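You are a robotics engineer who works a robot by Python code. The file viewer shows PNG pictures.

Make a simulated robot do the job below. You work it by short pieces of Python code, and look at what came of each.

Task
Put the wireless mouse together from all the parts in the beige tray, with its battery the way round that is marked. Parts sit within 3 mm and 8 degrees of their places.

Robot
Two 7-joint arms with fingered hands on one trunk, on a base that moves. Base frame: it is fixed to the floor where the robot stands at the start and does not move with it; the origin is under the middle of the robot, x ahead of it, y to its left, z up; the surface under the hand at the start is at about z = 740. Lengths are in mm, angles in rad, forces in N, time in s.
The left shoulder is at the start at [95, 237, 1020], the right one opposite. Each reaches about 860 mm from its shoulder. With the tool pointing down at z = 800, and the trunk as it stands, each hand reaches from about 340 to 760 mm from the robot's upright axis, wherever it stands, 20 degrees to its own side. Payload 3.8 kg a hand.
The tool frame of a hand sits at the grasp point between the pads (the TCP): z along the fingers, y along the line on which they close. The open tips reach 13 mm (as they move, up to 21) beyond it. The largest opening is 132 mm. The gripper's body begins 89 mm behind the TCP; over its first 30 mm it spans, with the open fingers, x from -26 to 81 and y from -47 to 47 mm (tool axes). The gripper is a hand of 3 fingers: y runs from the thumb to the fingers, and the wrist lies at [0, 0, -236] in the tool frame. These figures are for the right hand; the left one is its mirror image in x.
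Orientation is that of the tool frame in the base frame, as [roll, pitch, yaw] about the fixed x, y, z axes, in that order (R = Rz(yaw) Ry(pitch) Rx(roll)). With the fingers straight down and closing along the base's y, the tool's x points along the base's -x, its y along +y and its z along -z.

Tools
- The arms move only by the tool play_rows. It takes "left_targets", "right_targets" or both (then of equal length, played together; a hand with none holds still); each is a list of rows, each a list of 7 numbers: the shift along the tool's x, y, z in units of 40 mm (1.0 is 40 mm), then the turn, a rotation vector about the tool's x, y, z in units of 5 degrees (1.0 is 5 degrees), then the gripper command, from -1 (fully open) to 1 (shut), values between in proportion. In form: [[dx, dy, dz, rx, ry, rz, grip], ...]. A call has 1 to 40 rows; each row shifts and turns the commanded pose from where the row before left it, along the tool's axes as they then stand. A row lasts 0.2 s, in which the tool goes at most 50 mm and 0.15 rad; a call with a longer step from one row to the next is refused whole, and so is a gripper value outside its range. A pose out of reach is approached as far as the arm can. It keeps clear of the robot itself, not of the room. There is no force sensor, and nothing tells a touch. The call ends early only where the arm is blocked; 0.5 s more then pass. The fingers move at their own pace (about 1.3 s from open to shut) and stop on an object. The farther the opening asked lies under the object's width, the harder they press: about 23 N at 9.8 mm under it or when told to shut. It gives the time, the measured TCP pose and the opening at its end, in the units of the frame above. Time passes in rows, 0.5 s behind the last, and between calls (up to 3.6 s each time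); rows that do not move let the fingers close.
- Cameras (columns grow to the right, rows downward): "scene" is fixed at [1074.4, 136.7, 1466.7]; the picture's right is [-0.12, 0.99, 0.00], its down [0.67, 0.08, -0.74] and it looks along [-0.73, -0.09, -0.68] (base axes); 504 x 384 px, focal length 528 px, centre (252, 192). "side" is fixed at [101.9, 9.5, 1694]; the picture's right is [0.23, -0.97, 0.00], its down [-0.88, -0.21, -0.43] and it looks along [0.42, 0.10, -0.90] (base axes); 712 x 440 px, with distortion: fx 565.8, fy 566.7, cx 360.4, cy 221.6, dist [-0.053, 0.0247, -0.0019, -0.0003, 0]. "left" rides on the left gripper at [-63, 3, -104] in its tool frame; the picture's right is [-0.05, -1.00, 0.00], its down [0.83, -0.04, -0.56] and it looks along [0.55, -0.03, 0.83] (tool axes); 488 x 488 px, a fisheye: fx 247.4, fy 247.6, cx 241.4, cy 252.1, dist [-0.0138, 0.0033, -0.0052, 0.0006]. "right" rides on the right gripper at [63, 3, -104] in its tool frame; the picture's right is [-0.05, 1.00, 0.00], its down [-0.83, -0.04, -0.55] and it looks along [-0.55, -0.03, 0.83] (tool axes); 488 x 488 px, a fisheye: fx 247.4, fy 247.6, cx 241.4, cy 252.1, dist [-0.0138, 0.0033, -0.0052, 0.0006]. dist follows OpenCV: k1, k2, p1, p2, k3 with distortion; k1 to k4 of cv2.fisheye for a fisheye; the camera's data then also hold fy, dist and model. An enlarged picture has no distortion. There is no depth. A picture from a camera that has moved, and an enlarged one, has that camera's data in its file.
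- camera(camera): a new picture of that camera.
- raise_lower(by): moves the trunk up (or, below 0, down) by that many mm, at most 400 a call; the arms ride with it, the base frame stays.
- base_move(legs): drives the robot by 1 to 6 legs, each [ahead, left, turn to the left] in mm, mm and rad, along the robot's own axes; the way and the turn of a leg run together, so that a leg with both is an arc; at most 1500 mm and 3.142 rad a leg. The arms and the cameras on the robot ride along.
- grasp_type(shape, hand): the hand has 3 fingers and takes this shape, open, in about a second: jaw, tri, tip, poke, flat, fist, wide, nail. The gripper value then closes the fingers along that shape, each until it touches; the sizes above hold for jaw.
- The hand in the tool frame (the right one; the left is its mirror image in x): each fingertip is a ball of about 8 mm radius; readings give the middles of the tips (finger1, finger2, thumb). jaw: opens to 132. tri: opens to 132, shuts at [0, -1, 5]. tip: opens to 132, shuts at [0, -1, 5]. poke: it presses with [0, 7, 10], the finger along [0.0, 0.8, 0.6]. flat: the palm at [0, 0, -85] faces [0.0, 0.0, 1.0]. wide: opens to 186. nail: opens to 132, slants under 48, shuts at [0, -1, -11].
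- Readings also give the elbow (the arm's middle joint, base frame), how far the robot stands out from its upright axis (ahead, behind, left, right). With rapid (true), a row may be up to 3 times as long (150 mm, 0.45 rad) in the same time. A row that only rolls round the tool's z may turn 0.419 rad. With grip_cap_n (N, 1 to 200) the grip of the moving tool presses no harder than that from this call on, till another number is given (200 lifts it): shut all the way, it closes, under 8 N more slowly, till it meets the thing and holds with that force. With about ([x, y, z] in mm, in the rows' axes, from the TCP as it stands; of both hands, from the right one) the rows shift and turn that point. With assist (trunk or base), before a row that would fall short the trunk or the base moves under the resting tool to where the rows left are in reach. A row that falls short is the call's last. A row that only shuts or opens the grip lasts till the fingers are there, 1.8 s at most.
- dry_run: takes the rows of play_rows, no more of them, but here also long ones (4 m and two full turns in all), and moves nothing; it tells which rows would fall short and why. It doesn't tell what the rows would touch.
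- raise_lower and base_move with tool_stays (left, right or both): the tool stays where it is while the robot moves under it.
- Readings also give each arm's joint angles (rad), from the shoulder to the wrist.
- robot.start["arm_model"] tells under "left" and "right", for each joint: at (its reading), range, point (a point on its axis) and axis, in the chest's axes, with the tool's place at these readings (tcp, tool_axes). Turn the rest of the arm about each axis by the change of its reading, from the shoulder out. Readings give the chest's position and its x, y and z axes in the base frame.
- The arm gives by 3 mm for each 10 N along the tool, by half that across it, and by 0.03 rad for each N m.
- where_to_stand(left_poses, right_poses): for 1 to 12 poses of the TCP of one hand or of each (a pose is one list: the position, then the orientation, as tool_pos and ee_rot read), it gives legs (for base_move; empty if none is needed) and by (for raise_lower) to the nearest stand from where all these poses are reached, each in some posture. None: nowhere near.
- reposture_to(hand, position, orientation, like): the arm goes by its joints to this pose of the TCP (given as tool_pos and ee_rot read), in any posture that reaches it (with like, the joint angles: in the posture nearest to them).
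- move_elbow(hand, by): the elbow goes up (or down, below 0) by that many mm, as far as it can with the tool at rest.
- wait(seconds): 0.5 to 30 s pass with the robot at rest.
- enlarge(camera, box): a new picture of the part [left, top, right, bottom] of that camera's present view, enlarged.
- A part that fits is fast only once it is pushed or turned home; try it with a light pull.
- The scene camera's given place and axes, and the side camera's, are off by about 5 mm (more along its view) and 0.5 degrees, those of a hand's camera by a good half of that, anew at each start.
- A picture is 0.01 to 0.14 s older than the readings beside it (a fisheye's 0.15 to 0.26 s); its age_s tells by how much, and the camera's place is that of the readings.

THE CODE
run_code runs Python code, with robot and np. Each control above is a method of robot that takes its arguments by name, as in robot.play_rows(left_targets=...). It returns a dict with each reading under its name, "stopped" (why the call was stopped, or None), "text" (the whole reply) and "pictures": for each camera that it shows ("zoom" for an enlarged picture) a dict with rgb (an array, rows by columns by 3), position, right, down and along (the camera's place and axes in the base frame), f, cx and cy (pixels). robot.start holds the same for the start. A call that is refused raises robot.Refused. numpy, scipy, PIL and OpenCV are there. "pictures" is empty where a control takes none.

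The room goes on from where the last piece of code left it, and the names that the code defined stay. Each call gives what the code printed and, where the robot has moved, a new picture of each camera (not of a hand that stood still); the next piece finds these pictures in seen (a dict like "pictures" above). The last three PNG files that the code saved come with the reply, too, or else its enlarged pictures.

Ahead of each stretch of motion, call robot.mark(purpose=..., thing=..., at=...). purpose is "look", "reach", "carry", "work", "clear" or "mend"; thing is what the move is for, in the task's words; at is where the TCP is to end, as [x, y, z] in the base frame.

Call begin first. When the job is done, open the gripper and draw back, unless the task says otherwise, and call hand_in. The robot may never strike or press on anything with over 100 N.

Request:
begin()

```text
The code runs in /workdir/runs/start0.
t: 0.0
left_tool_pos: [441.2, 341.5, 947.1]
left_ee_rot: [3.142, 0.0, -3.141]
left_finger_gap: 132.1
left_shape: jaw
left_fingertips: [[-11.0, 73.7, 5.6], [11.9, 74.2, 4.6], [-0.1, -75.0, 4.0]]
left_joint angles: [1.482, 1.578, -0.403, 1.95, -1.306, 1.983, -0.728]
left_elbow: [239.7, 525.8, 1056.3]
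right_tool_pos: [518.7, -130.1, 1026.9]
right_ee_rot: [-3.141, 0.0, 3.138]
right_finger_gap: 132.0
right_shape: jaw
right_fingertips: [[12.0, 74.1, 5.0], [-12.1, 74.3, 5.5], [0.4, -74.9, 4.0]]
right_joint angles: [2.26, 0.995, -1.011, 1.522, 1.838, -2.011, -0.435]
right_elbow: [378.0, -357.4, 1132.7]
trunk travel left (down, up): [-325.0, 157.0]
robot x, y, heading: [-3.5, -2.9, 0.001]
stands out: [567.0, 283.0, 595.0, 433.0]
chest position: [50.7, 0.2, 1024.0]
chest axes: [[0.8578, 0.0, -0.514], [0.0, 1.0, 0.0], [0.514, 0.0, 0.8578]]
at 0 s; pictures: scene, right, left, side
```

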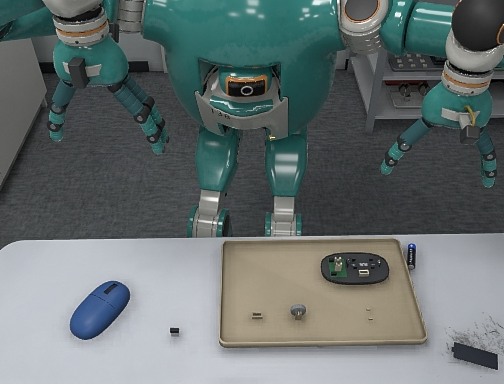

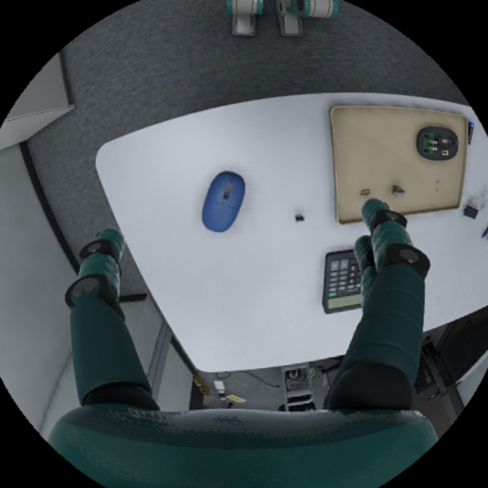

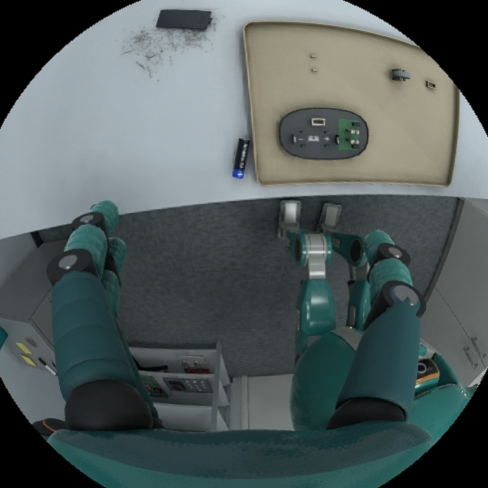

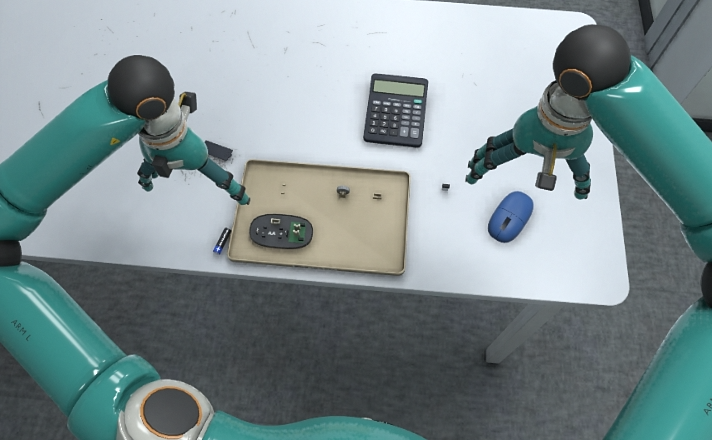

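```python
import numpy as np, cv2
from PIL import Image
print(robot.start.keys())
def save(p,name):
    Image.fromarray(p['rgb']).save(name)
r=robot.enlarge(camera='scene',box=[310,235,430,305]); save(r['pictures']['zoom'],'a.png'); print(r['text']); print({k:v for k,v in r['pictures']['zoom'].items() if k!='rgb'}, r['pictures']['zoom']['rgb'].shape)
r=robot.enlarge(camera='scene',box=[240,285,390,340]); save(r['pictures']['zoom'],'b.png')
r=robot.enlarge(camera='scene',box=[60,270,200,350]); save(r['pictures']['zoom'],'c.png')
```

```text
dict_keys(['stopped', 'text', 't', 'left_tool_pos', 'left_ee_rot', 'left_finger_gap', 'left_shape', 'left_fingertips', 'left_joint angles', 'left_elbow', 'right_tool_pos', 'right_ee_rot', 'right_finger_gap', 'right_shape', 'right_fingertips', 'right_joint angles', 'right_elbow', 'trunk travel left (down, up)', 'robot x, y, heading', 'stands out', 'chest position', 'chest axes', 'pictures', 'arm_model'])
4.20 times; it has an f, cx and cy of its own
{'position': array([1074.4,  136.7, 1466.7]), 'right': array([-0.1179,  0.993 ,  0.    ]), 'down': array([ 0.6723,  0.0798, -0.7359]), 'along': array([-0.7308, -0.0867, -0.677 ]), 'f': 2215.6, 'cx': -243.6, 'cy': -135.6, 'age_s': 0.106} (384, 504, 3)
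at 0 s; pictures: a.png, b.png, c.png
```

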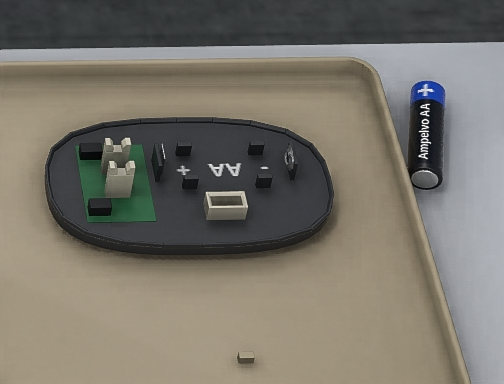

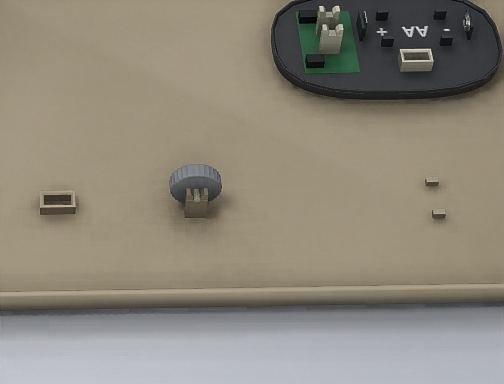

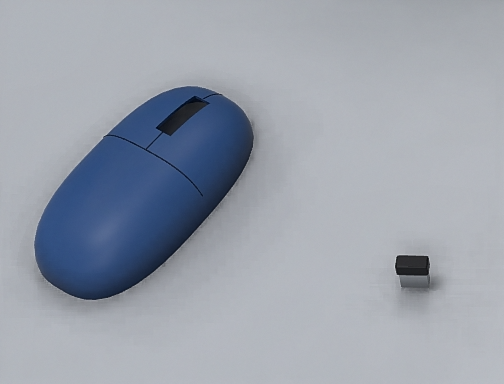

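```python
Z={}
def enl(name,cam,box,fn=None):
    r=robot.enlarge(camera=cam,box=box); p=r['pictures']['zoom']; Z[name]=p
    save(p,(fn or name)+'.png'); print(name,r['text'],p['rgb'].shape); return p
enl('side_base','side',[205,200,325,265])
enl('left_base','left',[225,90,385,190])
enl('left_wheel','left',[380,45,450,115])
```

```text
side_base 5.90 times; it has an f, cx and cy of its own (443, 712, 3)
left_base 2.22 times; it has an f, cx and cy of its own (488, 488, 3)
left_wheel 1.38 times; it has an f, cx and cy of its own (488, 488, 3)
at 0 s; pictures: side_base.png, left_base.png, left_wheel.png
```

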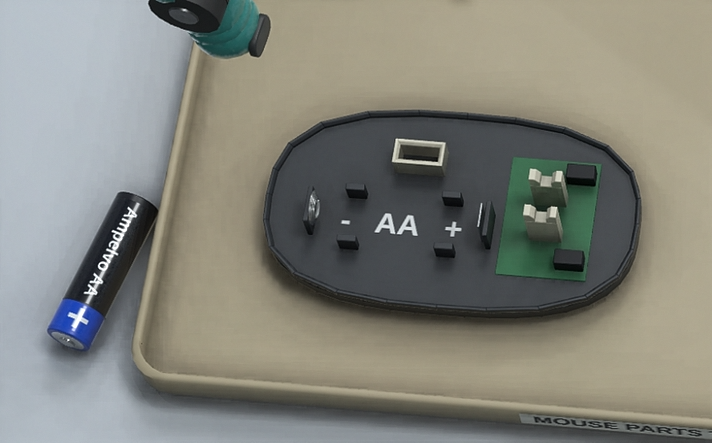

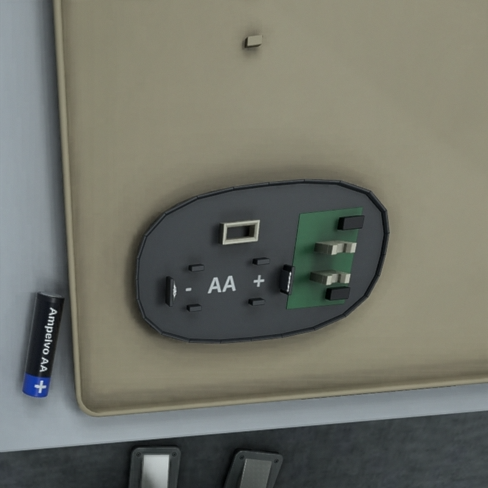

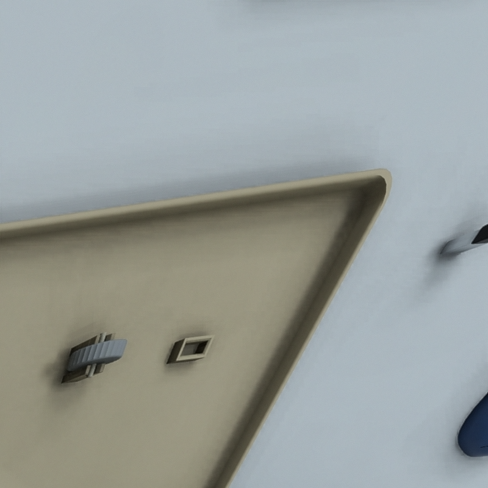

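```python
enl('side_wheel','side',[325,170,465,215])
enl('side_shell','side',[430,170,550,250])
enl('right_shell','right',[190,150,320,250])
```

```text
side_wheel 5.08 times; it has an f, cx and cy of its own (443, 712, 3)
side_shell 5.51 times; it has an f, cx and cy of its own (443, 712, 3)
right_shell 3.43 times; it has an f, cx and cy of its own (488, 488, 3)
at 0 s; pictures: side_wheel.png, side_shell.png, right_shell.png
```

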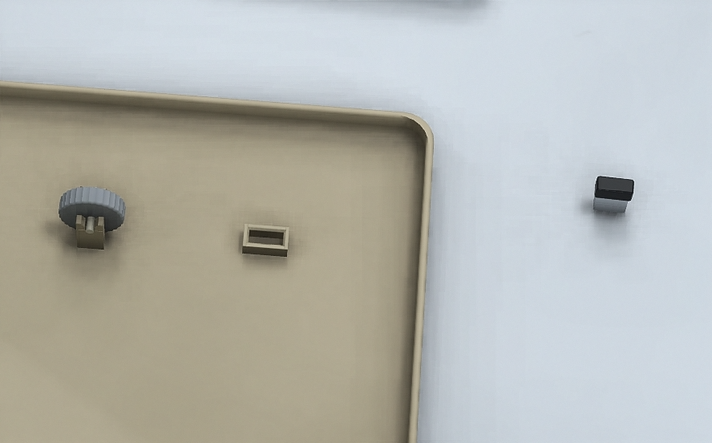

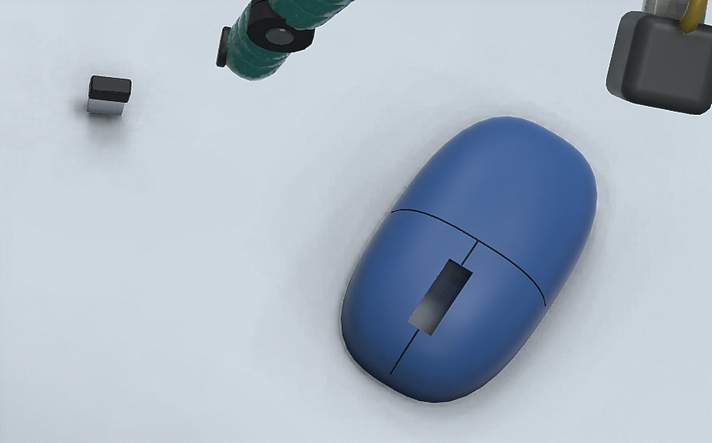

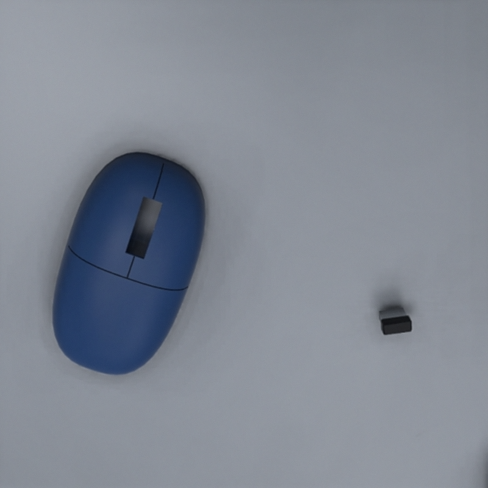

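```python
def up(name,k=2,box=None,fn=None,grid=50):
    p=Z[name]; im=p['rgb']
    if box is None: box=[0,0,im.shape[1],im.shape[0]]
    x0,y0,x1,y1=box
    c=cv2.resize(im[y0:y1,x0:x1],None,fx=k,fy=k,interpolation=cv2.INTER_CUBIC).copy()
    if grid:
        for x in range((x0//grid+1)*grid,x1,grid):
            X=int((x-x0+0.5)*k); cv2.line(c,(X,0),(X,8),(255,255,0),1); cv2.putText(c,str(x),(X-10,20),0,0.4,(255,255,0),1)
        for y in range((y0//grid+1)*grid,y1,grid):
            Y=int((y-y0+0.5)*k); cv2.line(c,(0,Y),(8,Y),(255,255,0),1); cv2.putText(c,str(y),(10,Y+4),0,0.4,(255,255,0),1)
    Image.fromarray(c).save((fn or name+'_up')+'.png')
enl('scene_base','scene',[313,237,397,301])
up('scene_base',2)
up('side_base',2,[240,80,680,340])
enl('left_base','left',[275,90,375,175])
up('left_base',2)
for k in ['scene','side','left','right']:
    print(k,{a:b for a,b in robot.start['pictures'][k].items() if a!='rgb'})
for k in Z: print(k,{a:b for a,b in Z[k].items() if a!='rgb'})
print(robot.start['arm_model'])
```

```text
scene_base 6.00 times; it has an f, cx and cy of its own (384, 504, 3)
left_base 3.32 times; it has an f, cx and cy of its own (488, 488, 3)
scene {'position': array([1074.4,  136.7, 1466.7]), 'right': array([-0.1179,  0.993 ,  0.    ]), 'down': array([ 0.6723,  0.0798, -0.7359]), 'along': array([-0.7308, -0.0867, -0.677 ]), 'f': 527.5, 'cx': 252.0, 'cy': 192.0, 'age_s': 0.106}
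side {'position': array([ 101.9,    9.5, 1694. ]), 'right': array([ 0.2272, -0.9738,  0.    ]), 'down': array([-0.88  , -0.2053, -0.4283]), 'along': array([ 0.4171,  0.0973, -0.9036]), 'f': 565.8, 'cx': 360.4, 'cy': 221.6, 'fy': 566.7, 'dist': array([-0.053 ,  0.0247, -0.0019, -0.0003,  0.    ]), 'model': 'radial', 'age_s': 0.064}
left {'position': array([ 504.6,  344.8, 1051.5]), 'right': array([ 0.0507, -0.9988,  0.0022]), 'down': array([-0.8306, -0.0409,  0.5553]), 'along': array([-0.5545, -0.03  , -0.8316]), 'f': 247.4, 'cx': 241.4, 'cy': 252.1, 'fy': 247.6, 'dist': array([-0.0138,  0.0033, -0.0052,  0.0006]), 'model': 'fisheye', 'age_s': 0.204}
right {'position': array([ 456.3, -127.1, 1129.1]), 'right': array([ 5.370e-02,  9.986e-01, -1.000e-04]), 'down': array([ 0.8312, -0.0446,  0.5542]), 'along': array([ 0.5533, -0.0299, -0.8324]), 'f': 247.4, 'cx': 241.4, 'cy': 252.1, 'fy': 247.6, 'dist': array([-0.0138,  0.0033, -0.0052,  0.0006]), 'model': 'fisheye', 'age_s': 0.222}
side_base {'position': array([ 101.9,    9.5, 1694. ]), 'right': array([ 0.2272, -0.9738,  0.    ]), 'down': array([-0.88  , -0.2053, -0.4283]), 'along': array([ 0.4171,  0.0973, -0.9036]), 'f': 3338.4, 'cx': 920.9, 'cy': 156.1, 'age_s': 0.064}
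left_base {'position': array([ 504.6,  344.8, 1051.5]), 'right': array([ 0.0507, -0.9988,  0.0022]), 'down': array([-0.8306, -0.0409,  0.5553]), 'along': array([-0.5545, -0.03  , -0.8316]), 'f': 822.3, 'cx': -116.6, 'cy': 743.7, 'age_s': 0.204}
left_wheel {'position': array([ 504.6,  344.8, 1051.5]), 'right': array([ 0.0507, -0.9988,  0.0022]), 'down': array([-0.8306, -0.0409,  0.5553]), 'along': array([-0.5545, -0.03  , -0.8316]), 'f': 341.5, 'cx': -244.7, 'cy': 732.3, 'age_s': 0.204}
side_wheel {'position': array([ 101.9,    9.5, 1694. ]), 'right': array([ 0.2272, -0.9738,  0.    ]), 'down': array([-0.88  , -0.2053, -0.4283]), 'along': array([ 0.4171,  0.0973, -0.9036]), 'f': 2872.9, 'cx': 179.8, 'cy': 368.9, 'age_s': 0.064}
side_shell {'position': array([ 101.9,    9.5, 1694. ]), 'right': array([ 0.2272, -0.9738,  0.    ]), 'down': array([-0.88  , -0.2053, -0.4283]), 'along': array([ 0.4171,  0.0973, -0.9036]), 'f': 3115.0, 'cx': -361.2, 'cy': 284.7, 'age_s': 0.064}
right_shell {'position': array([ 456.3, -127.1, 1129.1]), 'right': array([ 5.370e-02,  9.986e-01, -1.000e-04]), 'down': array([ 0.8312, -0.0446,  0.5542]), 'along': array([ 0.5533, -0.0299, -0.8324]), 'f': 847.5, 'cx': 190.2, 'cy': 440.8, 'age_s': 0.222}
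scene_base {'position': array([1074.4,  136.7, 1466.7]), 'right': array([-0.1179,  0.993 ,  0.    ]), 'down': array([ 0.6723,  0.0798, -0.7359]), 'along': array([-0.7308, -0.0867, -0.677 ]), 'f': 3165.1, 'cx': -366.0, 'cy': -270.0, 'age_s': 0.106}
{'left': {'at': [1.48196, 1.57865, -0.40247, 1.95023, -1.30551, 1.98287, -0.72763], 'range': [[-1.15192, 2.96706], [-0.40143, 2.56563], [-2.56563, 2.56563], [0.03491, 2.51327], [-2.86234, 2.86234], [-2.00713, 2.00713], [-3.00197, 3.00197]], 'point': [[20.0, 173.9, 0.0], [40.3, 237.4, 17.8], [68.1, 326.6, 42.8], [146.3, 523.9, 125.1], [189.3, 480.0, 203.7], [253.4, 341.6, 336.6], [281.6, 341.5, 289.4]], 'axis': [[0.0, -0.9553, -0.2955], [0.0887, -0.2944, 0.9516], [-0.2869, -0.9224, -0.2586], [0.8429, -0.1148, -0.5257], [-0.3166, 0.6842, -0.657], [0.6409, 0.6649, 0.3837], [-0.514, 0.0005, 0.8578]], 'slides': [False, False, False, False, False, False, False], 'tcp': [374.8, 341.5, 133.9], 'tool_axes': [[-0.8578, 0.0002, -0.514], [0.0004, 1.0, -0.0003], [0.514, -0.0005, -0.8578]]}, 'right': {'at': [2.26055, 0.99501, -1.00985, 1.52123, 1.83731, -2.0101, -0.43424], 'range': [[-1.15192, 2.96706], [-0.40143, 2.56563], [-2.56563, 2.56563], [0.03491, 2.51327], [-2.86234, 2.86234], [-2.00713, 2.00713], [-3.00197, 3.00197]], 'point': [[20.0, -173.9, 0.0], [35.7, -233.1, 31.9], [93.0, -278.3, 95.3], [229.1, -358.7, 259.1], [256.9, -295.7, 331.1], [279.0, -129.6, 444.7], [307.2, -129.6, 397.5]], 'axis': [[0.0, -0.9553, 0.2955], [0.6363, -0.228, -0.737], [0.5925, -0.4673, 0.6561], [-0.8016, -0.2613, 0.5377], [0.1091, 0.8204, 0.5613], [0.7782, -0.4218, 0.4653], [0.5134, 0.0005, -0.8581]], 'slides': [False, False, False, False, False, False, False], 'tcp': [400.3, -129.5, 241.9], 'tool_axes': [[-0.8581, 0.0012, -0.5134], [0.0008, 1.0, 0.0011],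 [0.5134, 0.0005, -0.8581]]}}
at 0 s; pictures: side_base_up.png, left_base.png, left_base_up.png
```

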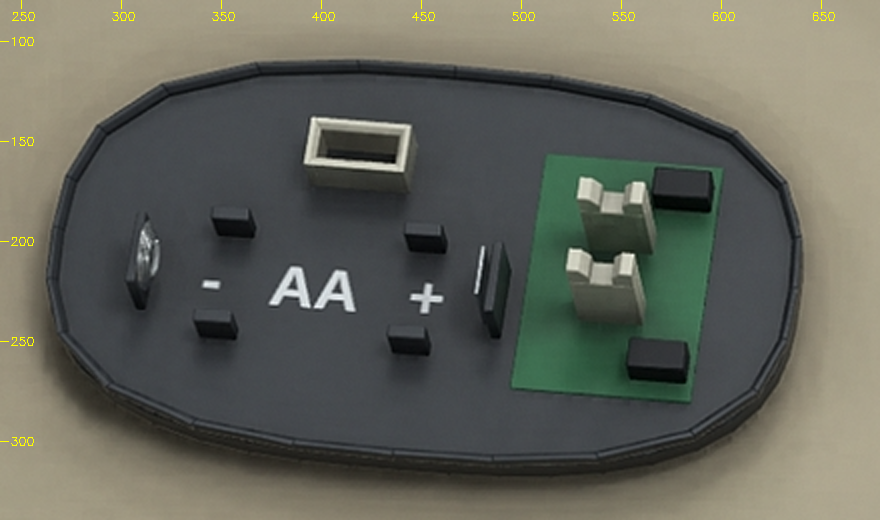

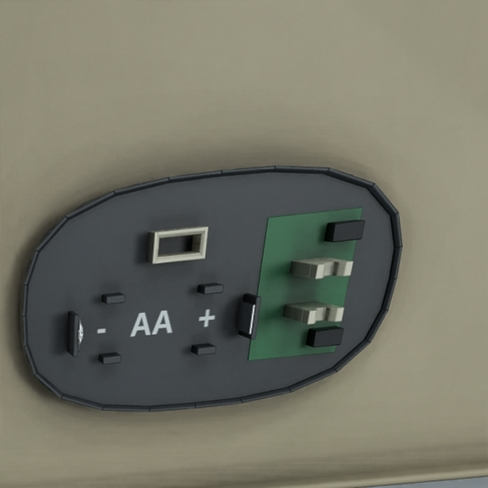

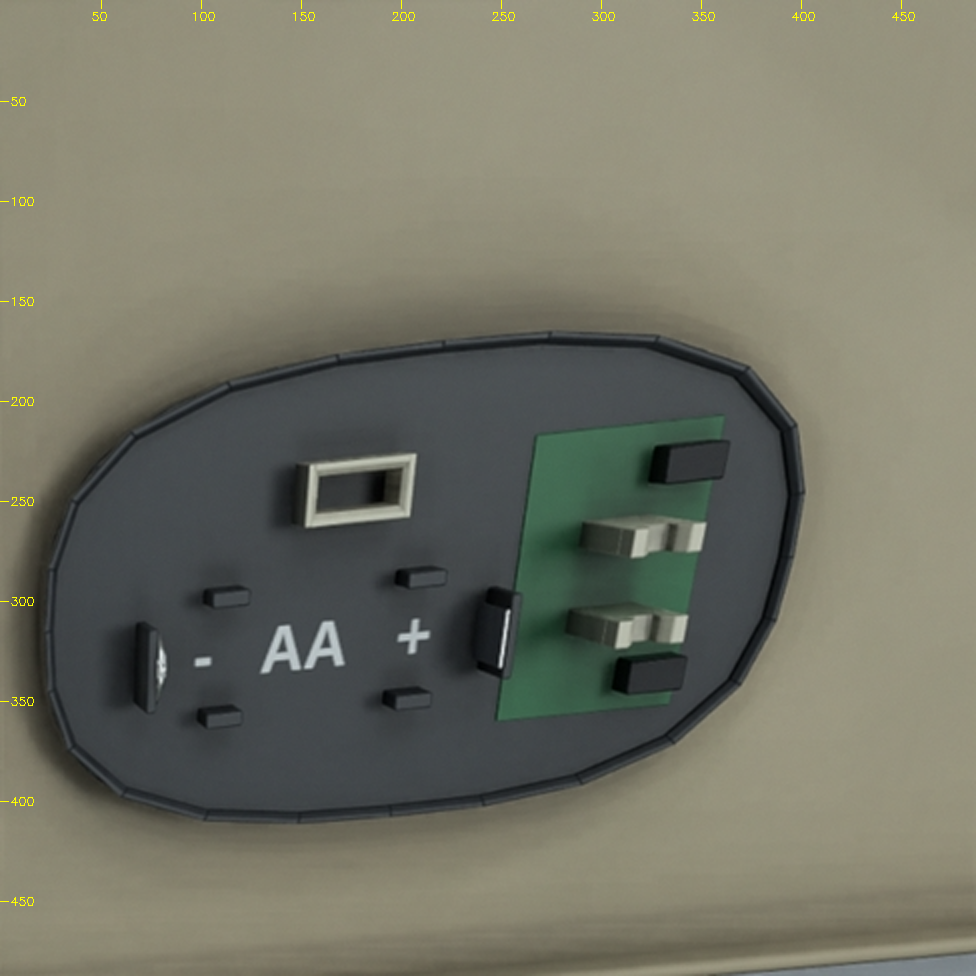

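```python
up('scene_base',3,[20,80,480,320],grid=20)
enl('right_base','right',[412,120,464,170])
up('right_base',2)
```

```text
right_base 2.91 times; it has an f, cx and cy of its own (488, 488, 3)
at 0 s; pictures: scene_base_up.png, right_base.png, right_base_up.png
```

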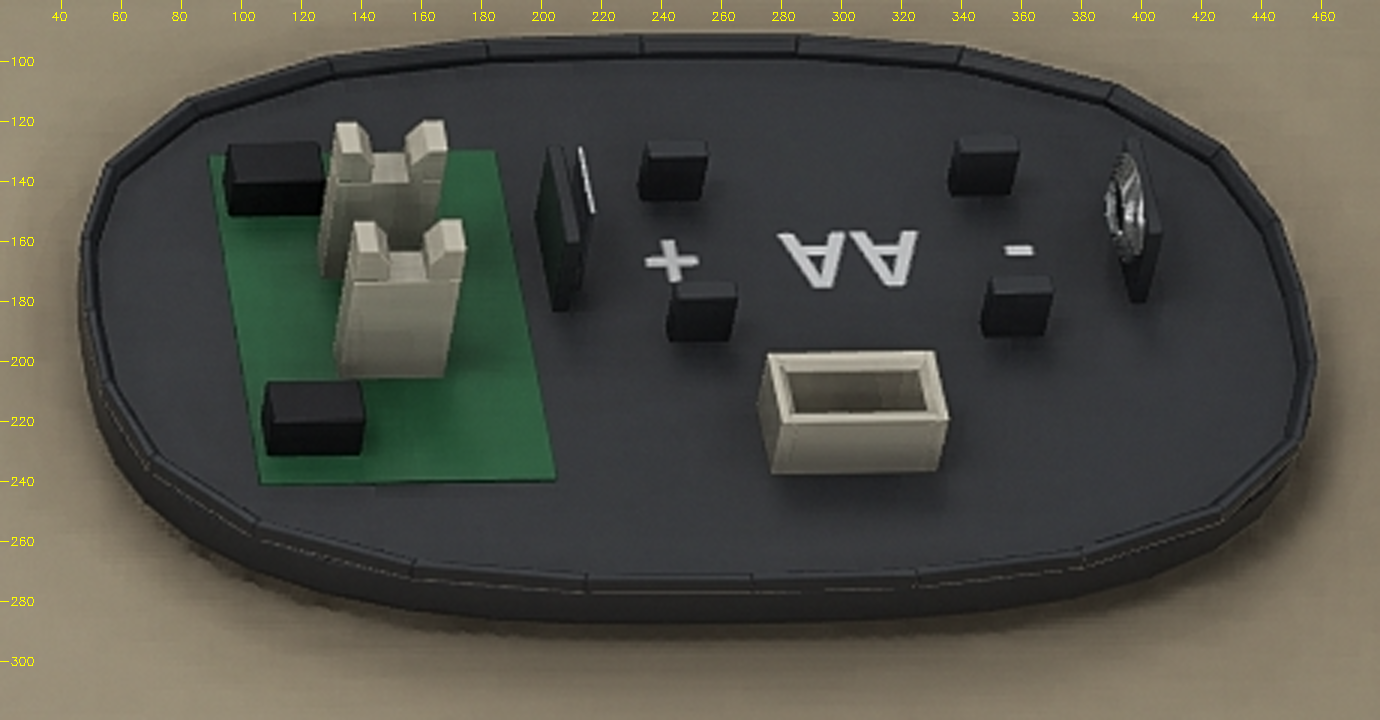

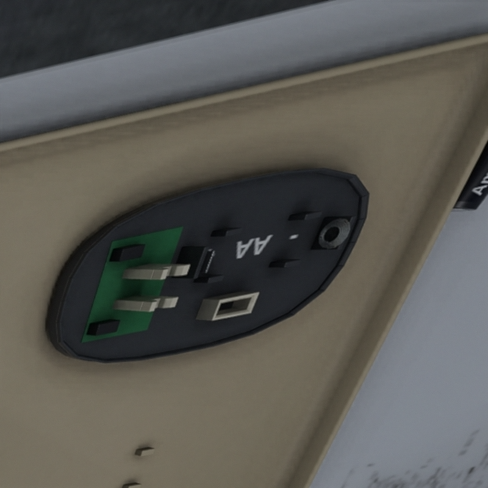

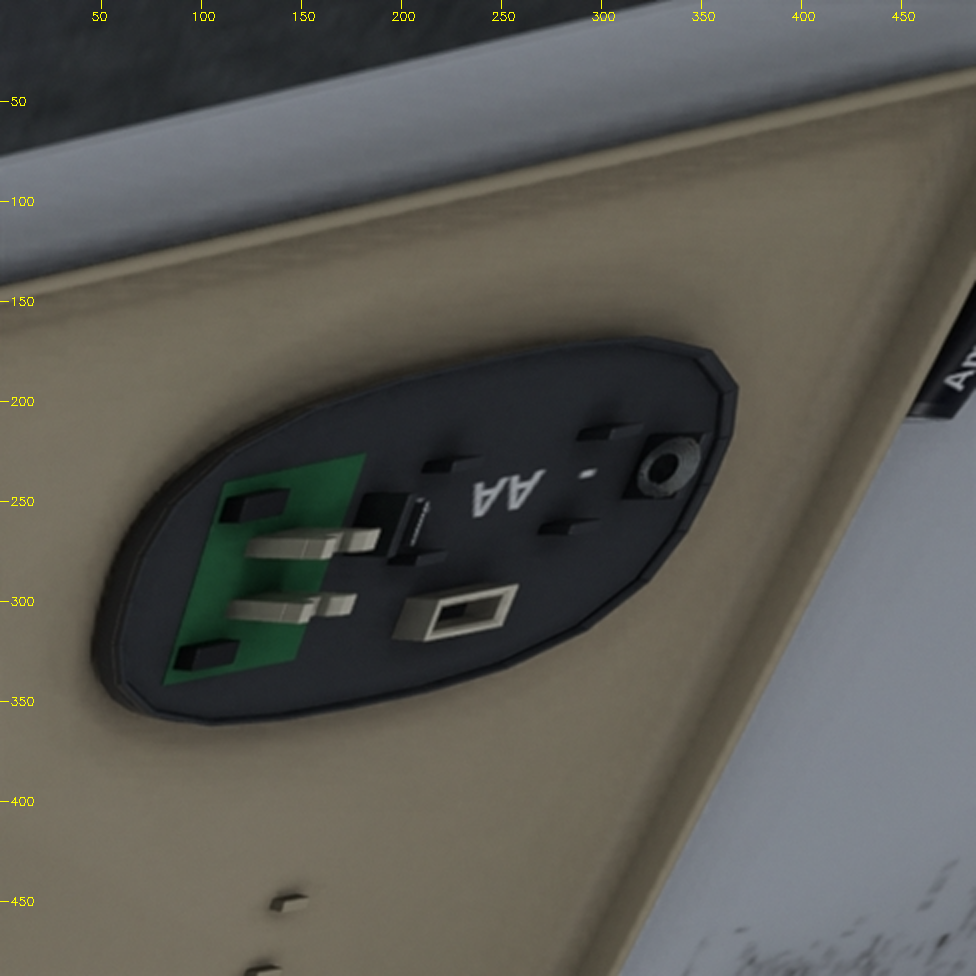

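```python
from scipy.spatial.transform import Rotation as Rot
from scipy.optimize import least_squares
np.set_printoptions(precision=2,suppress=True,linewidth=150)
OBS={}  # point -> list of (pic,u,v)
def add(pic,k,x0,y0,d):
    for n,(u,v) in d.items():
        OBS.setdefault(n,{})[pic]=(u/k+x0,v/k+y0)
add('side_base',2,240,80,dict(A=(546,154),B=(723,168),C=(691,402),D=(512,387),plus=(427,298),minus=(211,285),s1=(312,117),s2=(412,124),s3=(405,171),s4=(304,164)))
add('left_base',2,0,0,dict(A=(536,435),B=(725,415),D=(497,720),plus=(413,636),minus=(203,661),s1=(308,463),s2=(416,453),s3=(409,517),s4=(305,527)))
add('scene_base',3,20,80,dict(A=(556,479),B=(260,484),C=(208,156),D=(495,151),plus=(671,261),minus=(1018,250),s1=(948,418),s2=(780,421),s3=(768,353),s4=(935,351)))
add('right_base',2,0,0,dict(A=(297,659),B=(163,685),C=(222,484),D=(366,453),minus=(588,473),s1=(502,626),s2=(426,641),s3=(440,600),s4=(518,585)))
def camof(n): return n.split('_')[0]
CORR={c:np.zeros(6) for c in ['scene','side','left','right']}
def pose(p,c,corr=None):
    corr=CORR if corr is None else corr
    M=np.stack([p['right'],p['down'],p['along']],1)
    U,_,Vt=np.linalg.svd(M); M=U@Vt
    d=corr[c]
    return p['position']+M@d[:3], M@Rot.from_rotvec(np.radians(d[3:])).as_matrix()
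def proj(n,X,corr=None):
    p=Z[n]; o,M=pose(p,camof(n),corr); q=(np.asarray(X,float)-o)@M
    return np.stack([p['f']*q[...,0]/q[...,2]+p['cx'],p['f']*q[...,1]/q[...,2]+p['cy']],-1)
def ray(n,u,v,corr=None):
    p=Z[n]; o,M=pose(p,camof(n),corr); d=M@np.array([(u-p['cx'])/p['f'],(v-p['cy'])/p['f'],1]); return o,d/np.linalg.norm(d)
def onz(n,u,v,z):
    o,d=ray(n,u,v); return o+d*(z-o[2])/d[2]
def tri(obs):
    A=np.zeros((3,3));b=np.zeros(3);rs=[]
    for n,(u,v) in obs.items():
        o,d=ray(n,u,v);P=np.eye(3)-np.outer(d,d);A+=P;b+=P@o;rs.append((P,o))
    X=np.linalg.solve(A,b); return X,np.array([np.linalg.norm(P@(X-o)) for P,o in rs])
for n in OBS: print(n,*tri(OBS[n]))
enl('scene_bat','scene',[370,225,454,289]); up('scene_bat',3,[150,60,350,330],grid=20)
up('side_base',4,[20,170,220,400],fn='side_bat_up',grid=20)
enl('left_bat','left',[215,125,275,190]); up('left_bat',2)
```

```text
A [504.5  229.53 758.26] [3.76 1.12 2.78 4.9 ]
B [508.37 202.01 758.22] [3.94 1.07 2.82 5.11]
C [469.19 196.96 757.2 ] [3.47 3.63 5.52]
D [465.47 223.78 758.2 ] [3.64 1.2  3.29 5.3 ]
plus [476.56 241.92 762.32] [1.81 1.31 0.67]
minus [471.59 273.6  757.74] [3.73 1.39 3.24 5.14]
s1 [499.26 264.85 765.34] [3.63 1.09 3.2  5.09]
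s2 [501.42 249.35 765.64] [3.69 1.06 2.96 4.97]
s3 [493.44 248.22 765.48] [3.63 1.1  3.17 5.19]
s4 [491.31 263.68 765.33] [3.66 1.32 3.26 5.25]
scene_bat 6.00 times; it has an f, cx and cy of its own (384, 504, 3)
left_bat 6.28 times; it has an f, cx and cy of its own (488, 488, 3)
at 0 s; pictures: side_bat_up.png, left_bat.png, left_bat_up.png
```

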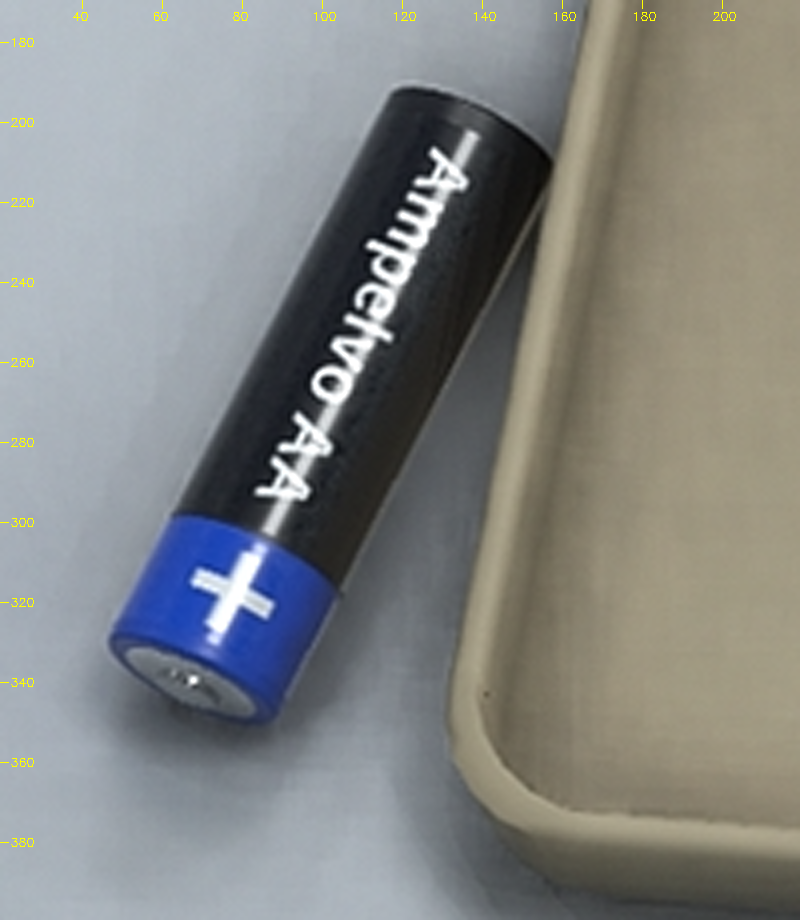

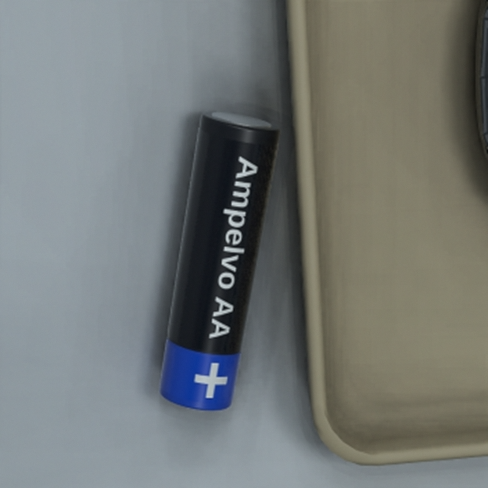

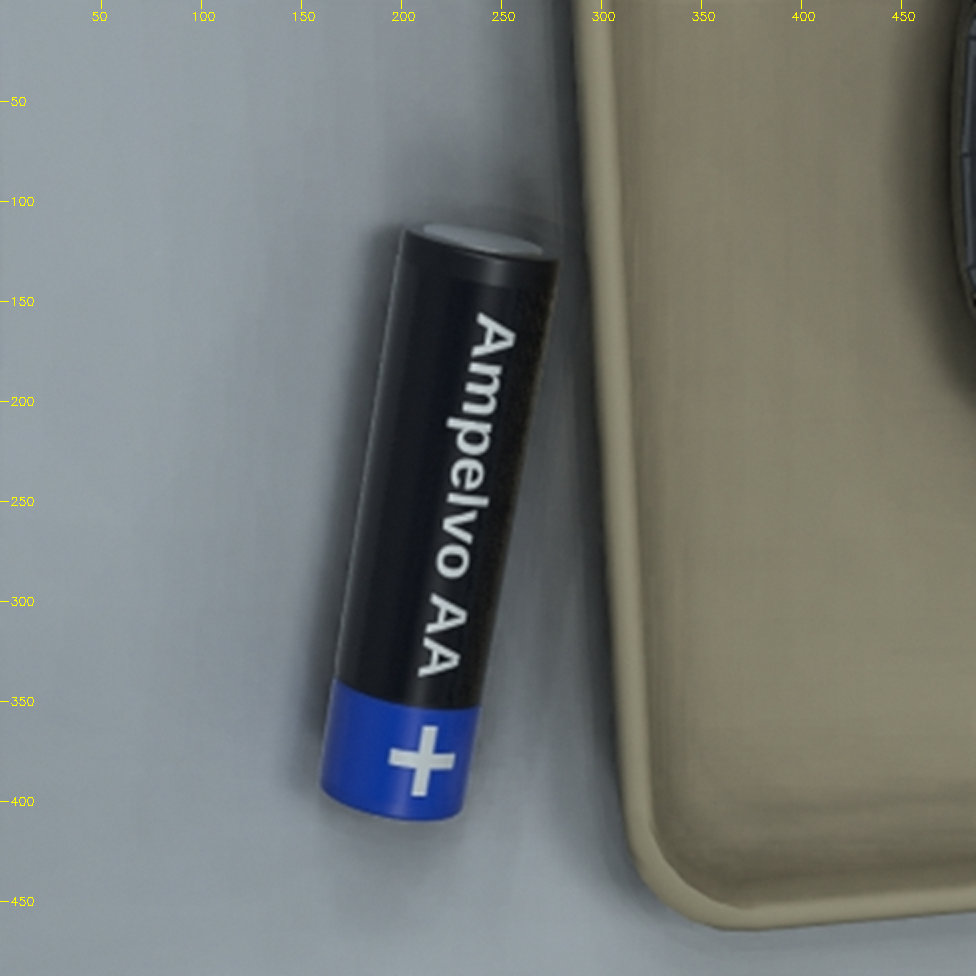

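```python
enl('scene_wheel','scene',[238,280,322,344]); up('scene_wheel',3,[60,110,440,270],grid=20)
enl('side_wheel','side',[330,155,449,228]); up('side_wheel',3,[20,150,380,310],grid=20)
enl('right_wheel','right',[355,172,413,210]); up('right_wheel',2)
```

```text
scene_wheel 6.00 times; it has an f, cx and cy of its own (384, 504, 3)
side_wheel 5.97 times; it has an f, cx and cy of its own (443, 712, 3)
right_wheel 5.20 times; it has an f, cx and cy of its own (488, 488, 3)
at 0 s; pictures: side_wheel_up.png, right_wheel.png, right_wheel_up.png
```

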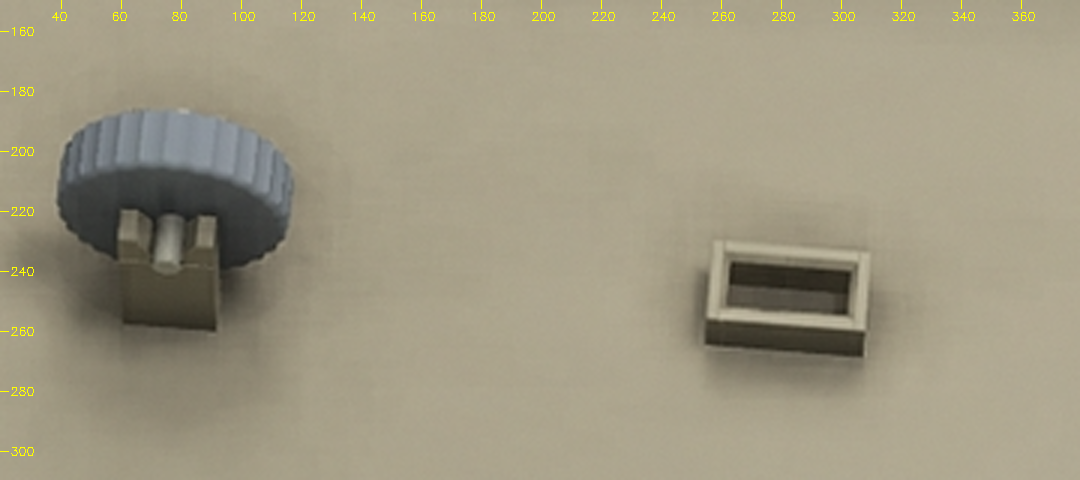

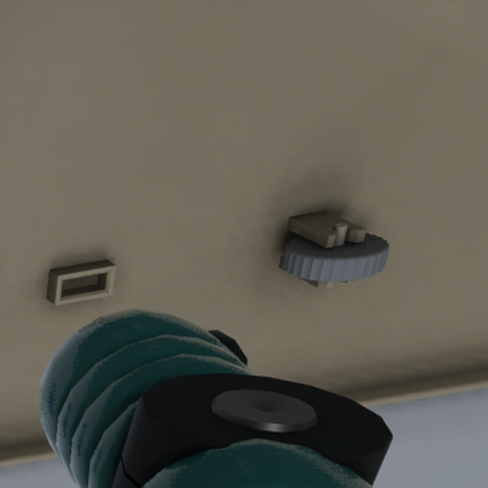

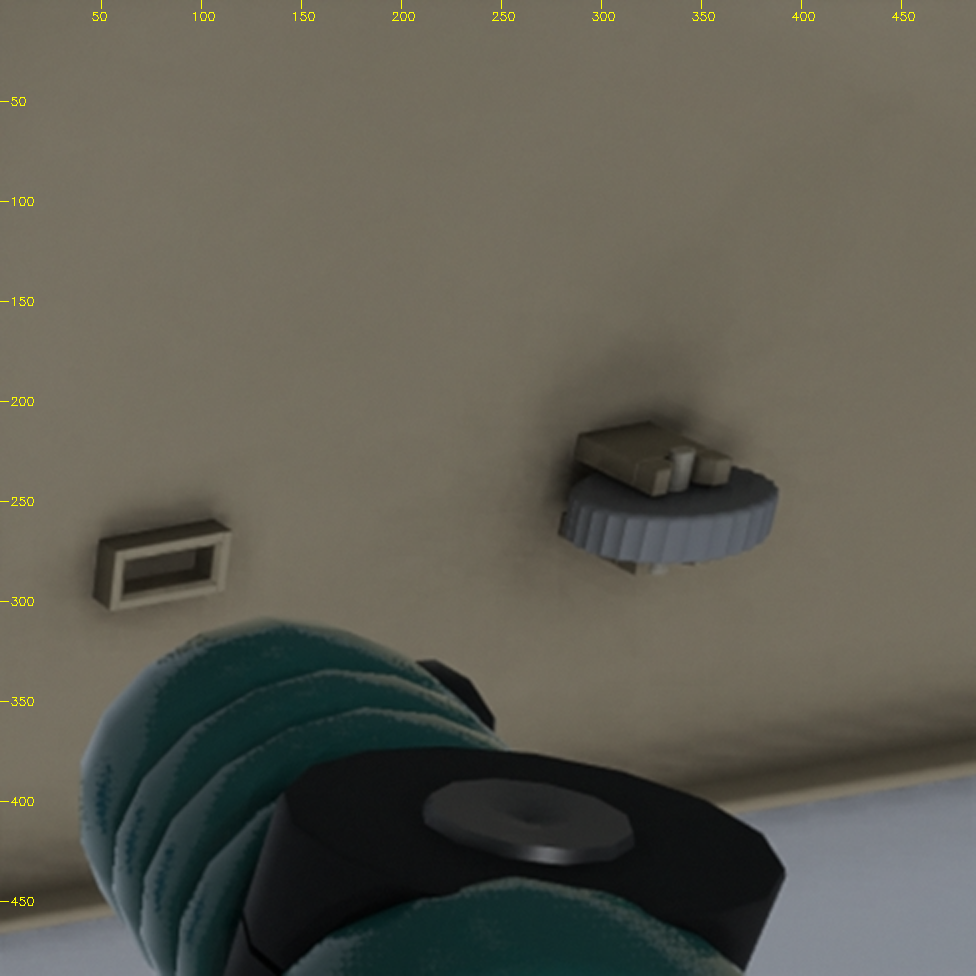

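```python
enl('scene_rec','scene',[132,300,216,364]); up('scene_rec',6,[200,140,310,240],grid=20)
enl('side_rec','side',[400,150,519,223]); up('side_rec',6,[220,170,330,270],grid=20)
enl('right_rec','right',[279,197,321,239]); up('right_rec',6,[190,190,300,300],grid=20)
```

```text
scene_rec 6.00 times; it has an f, cx and cy of its own (384, 504, 3)
side_rec 5.95 times; it has an f, cx and cy of its own (443, 712, 3)
right_rec 7.36 times; it has an f, cx and cy of its own (488, 488, 3)
at 0 s; pictures: side_rec_up.png, right_rec.png, right_rec_up.png
```

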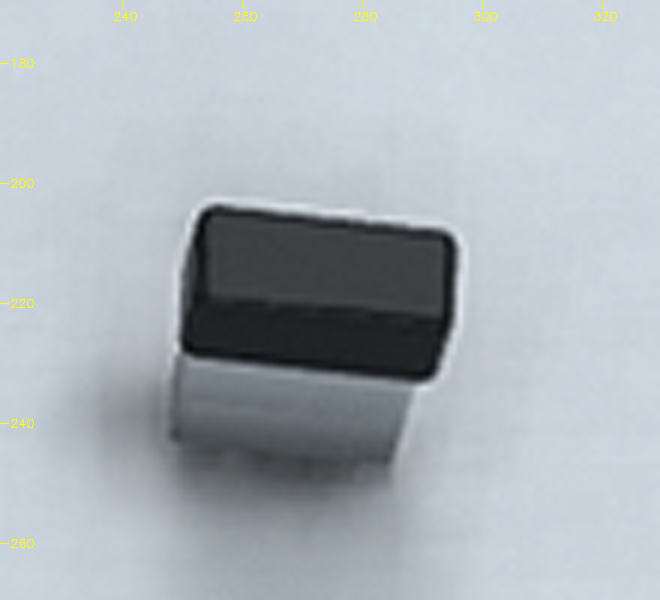

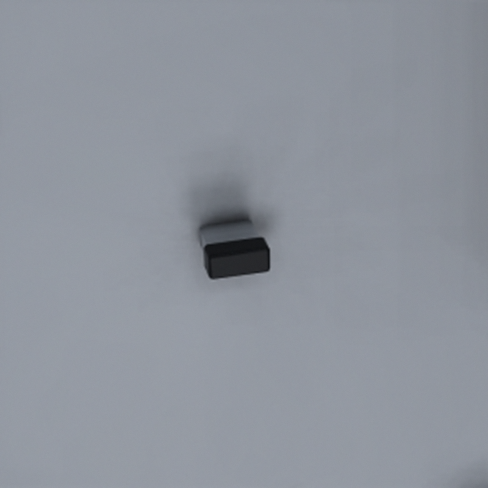

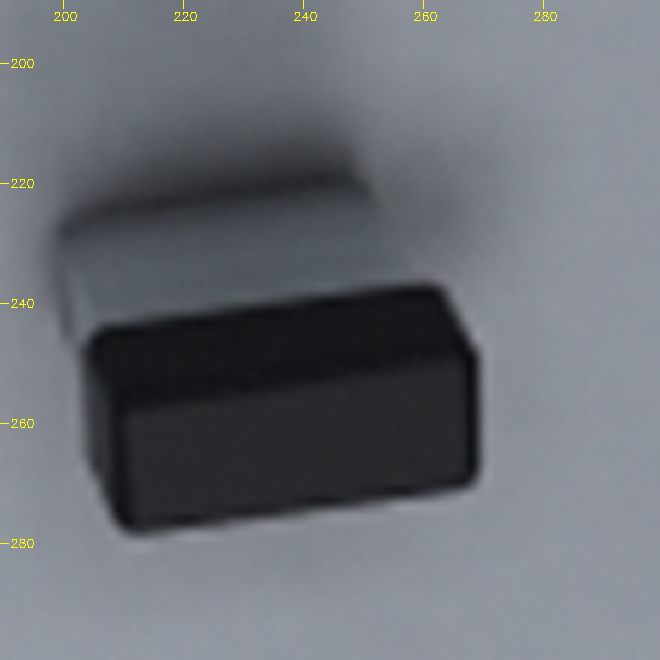

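```python
enl('scene_shell','scene',[58,277,142,341]); up('scene_shell',2)
enl('side_shell','side',[452,180,571,253]); up('side_shell',2,[150,30,550,420])
enl('right_shell','right',[188,165,260,237]); up('right_shell',2)
```

```text
scene_shell 6.00 times; it has an f, cx and cy of its own (384, 504, 3)
side_shell 5.91 times; it has an f, cx and cy of its own (443, 712, 3)
right_shell 6.30 times; it has an f, cx and cy of its own (488, 488, 3)
at 0 s; pictures: side_shell_up.png, right_shell.png, right_shell_up.png
```

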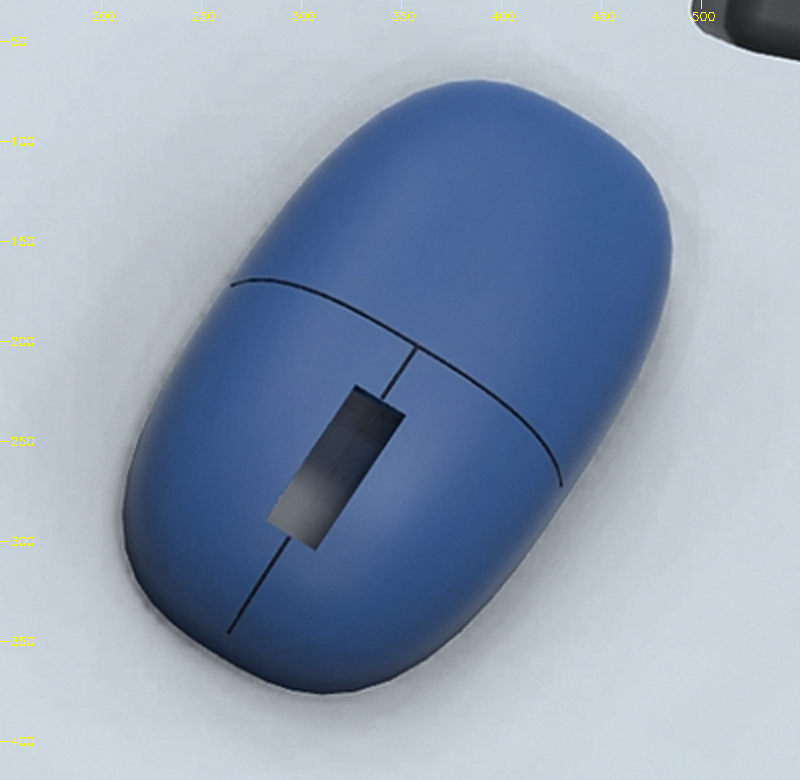

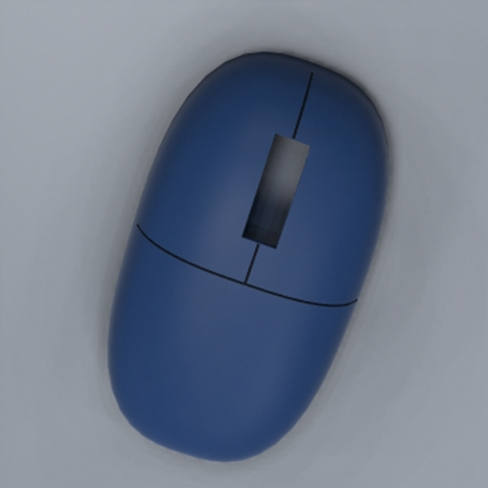

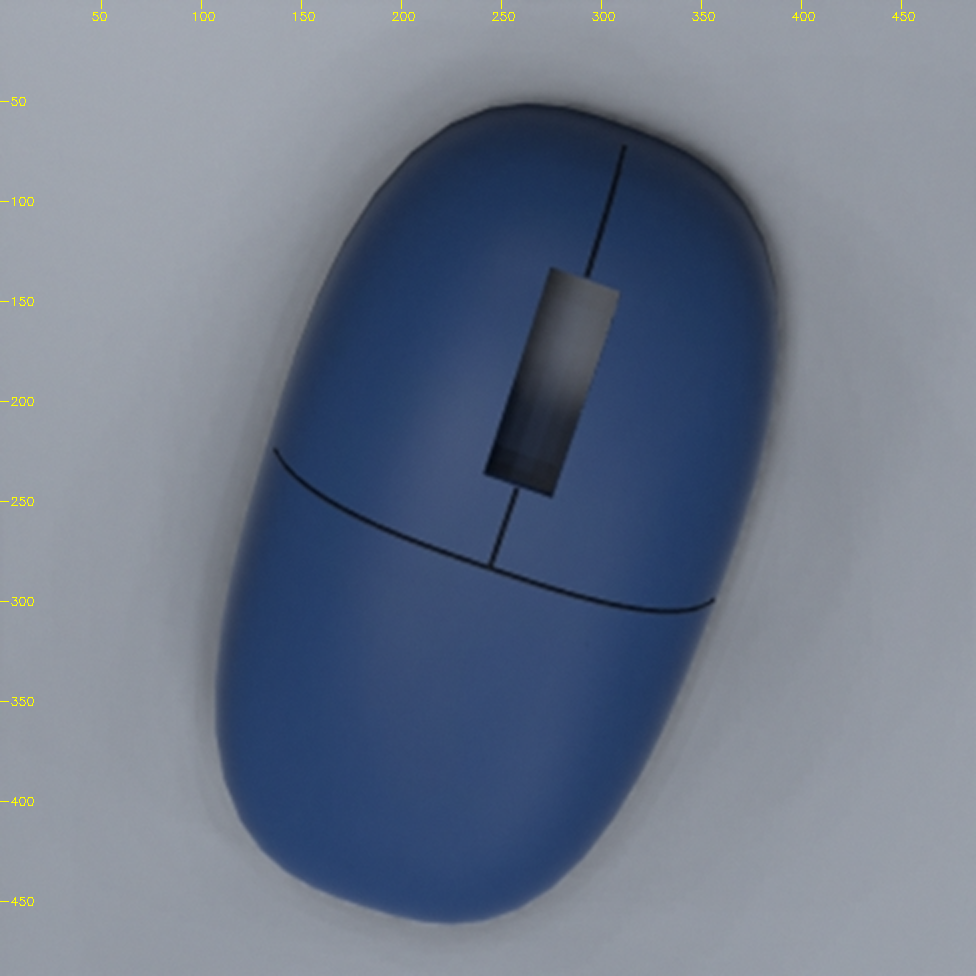

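```python
up('scene_shell',2); up('scene_rec',6,[200,140,310,240],grid=20); up('scene_wheel',3,[60,110,440,270],grid=20)
```

```text
at 0 s; pictures: scene_shell_up.png, scene_rec_up.png, scene_wheel_up.png
```

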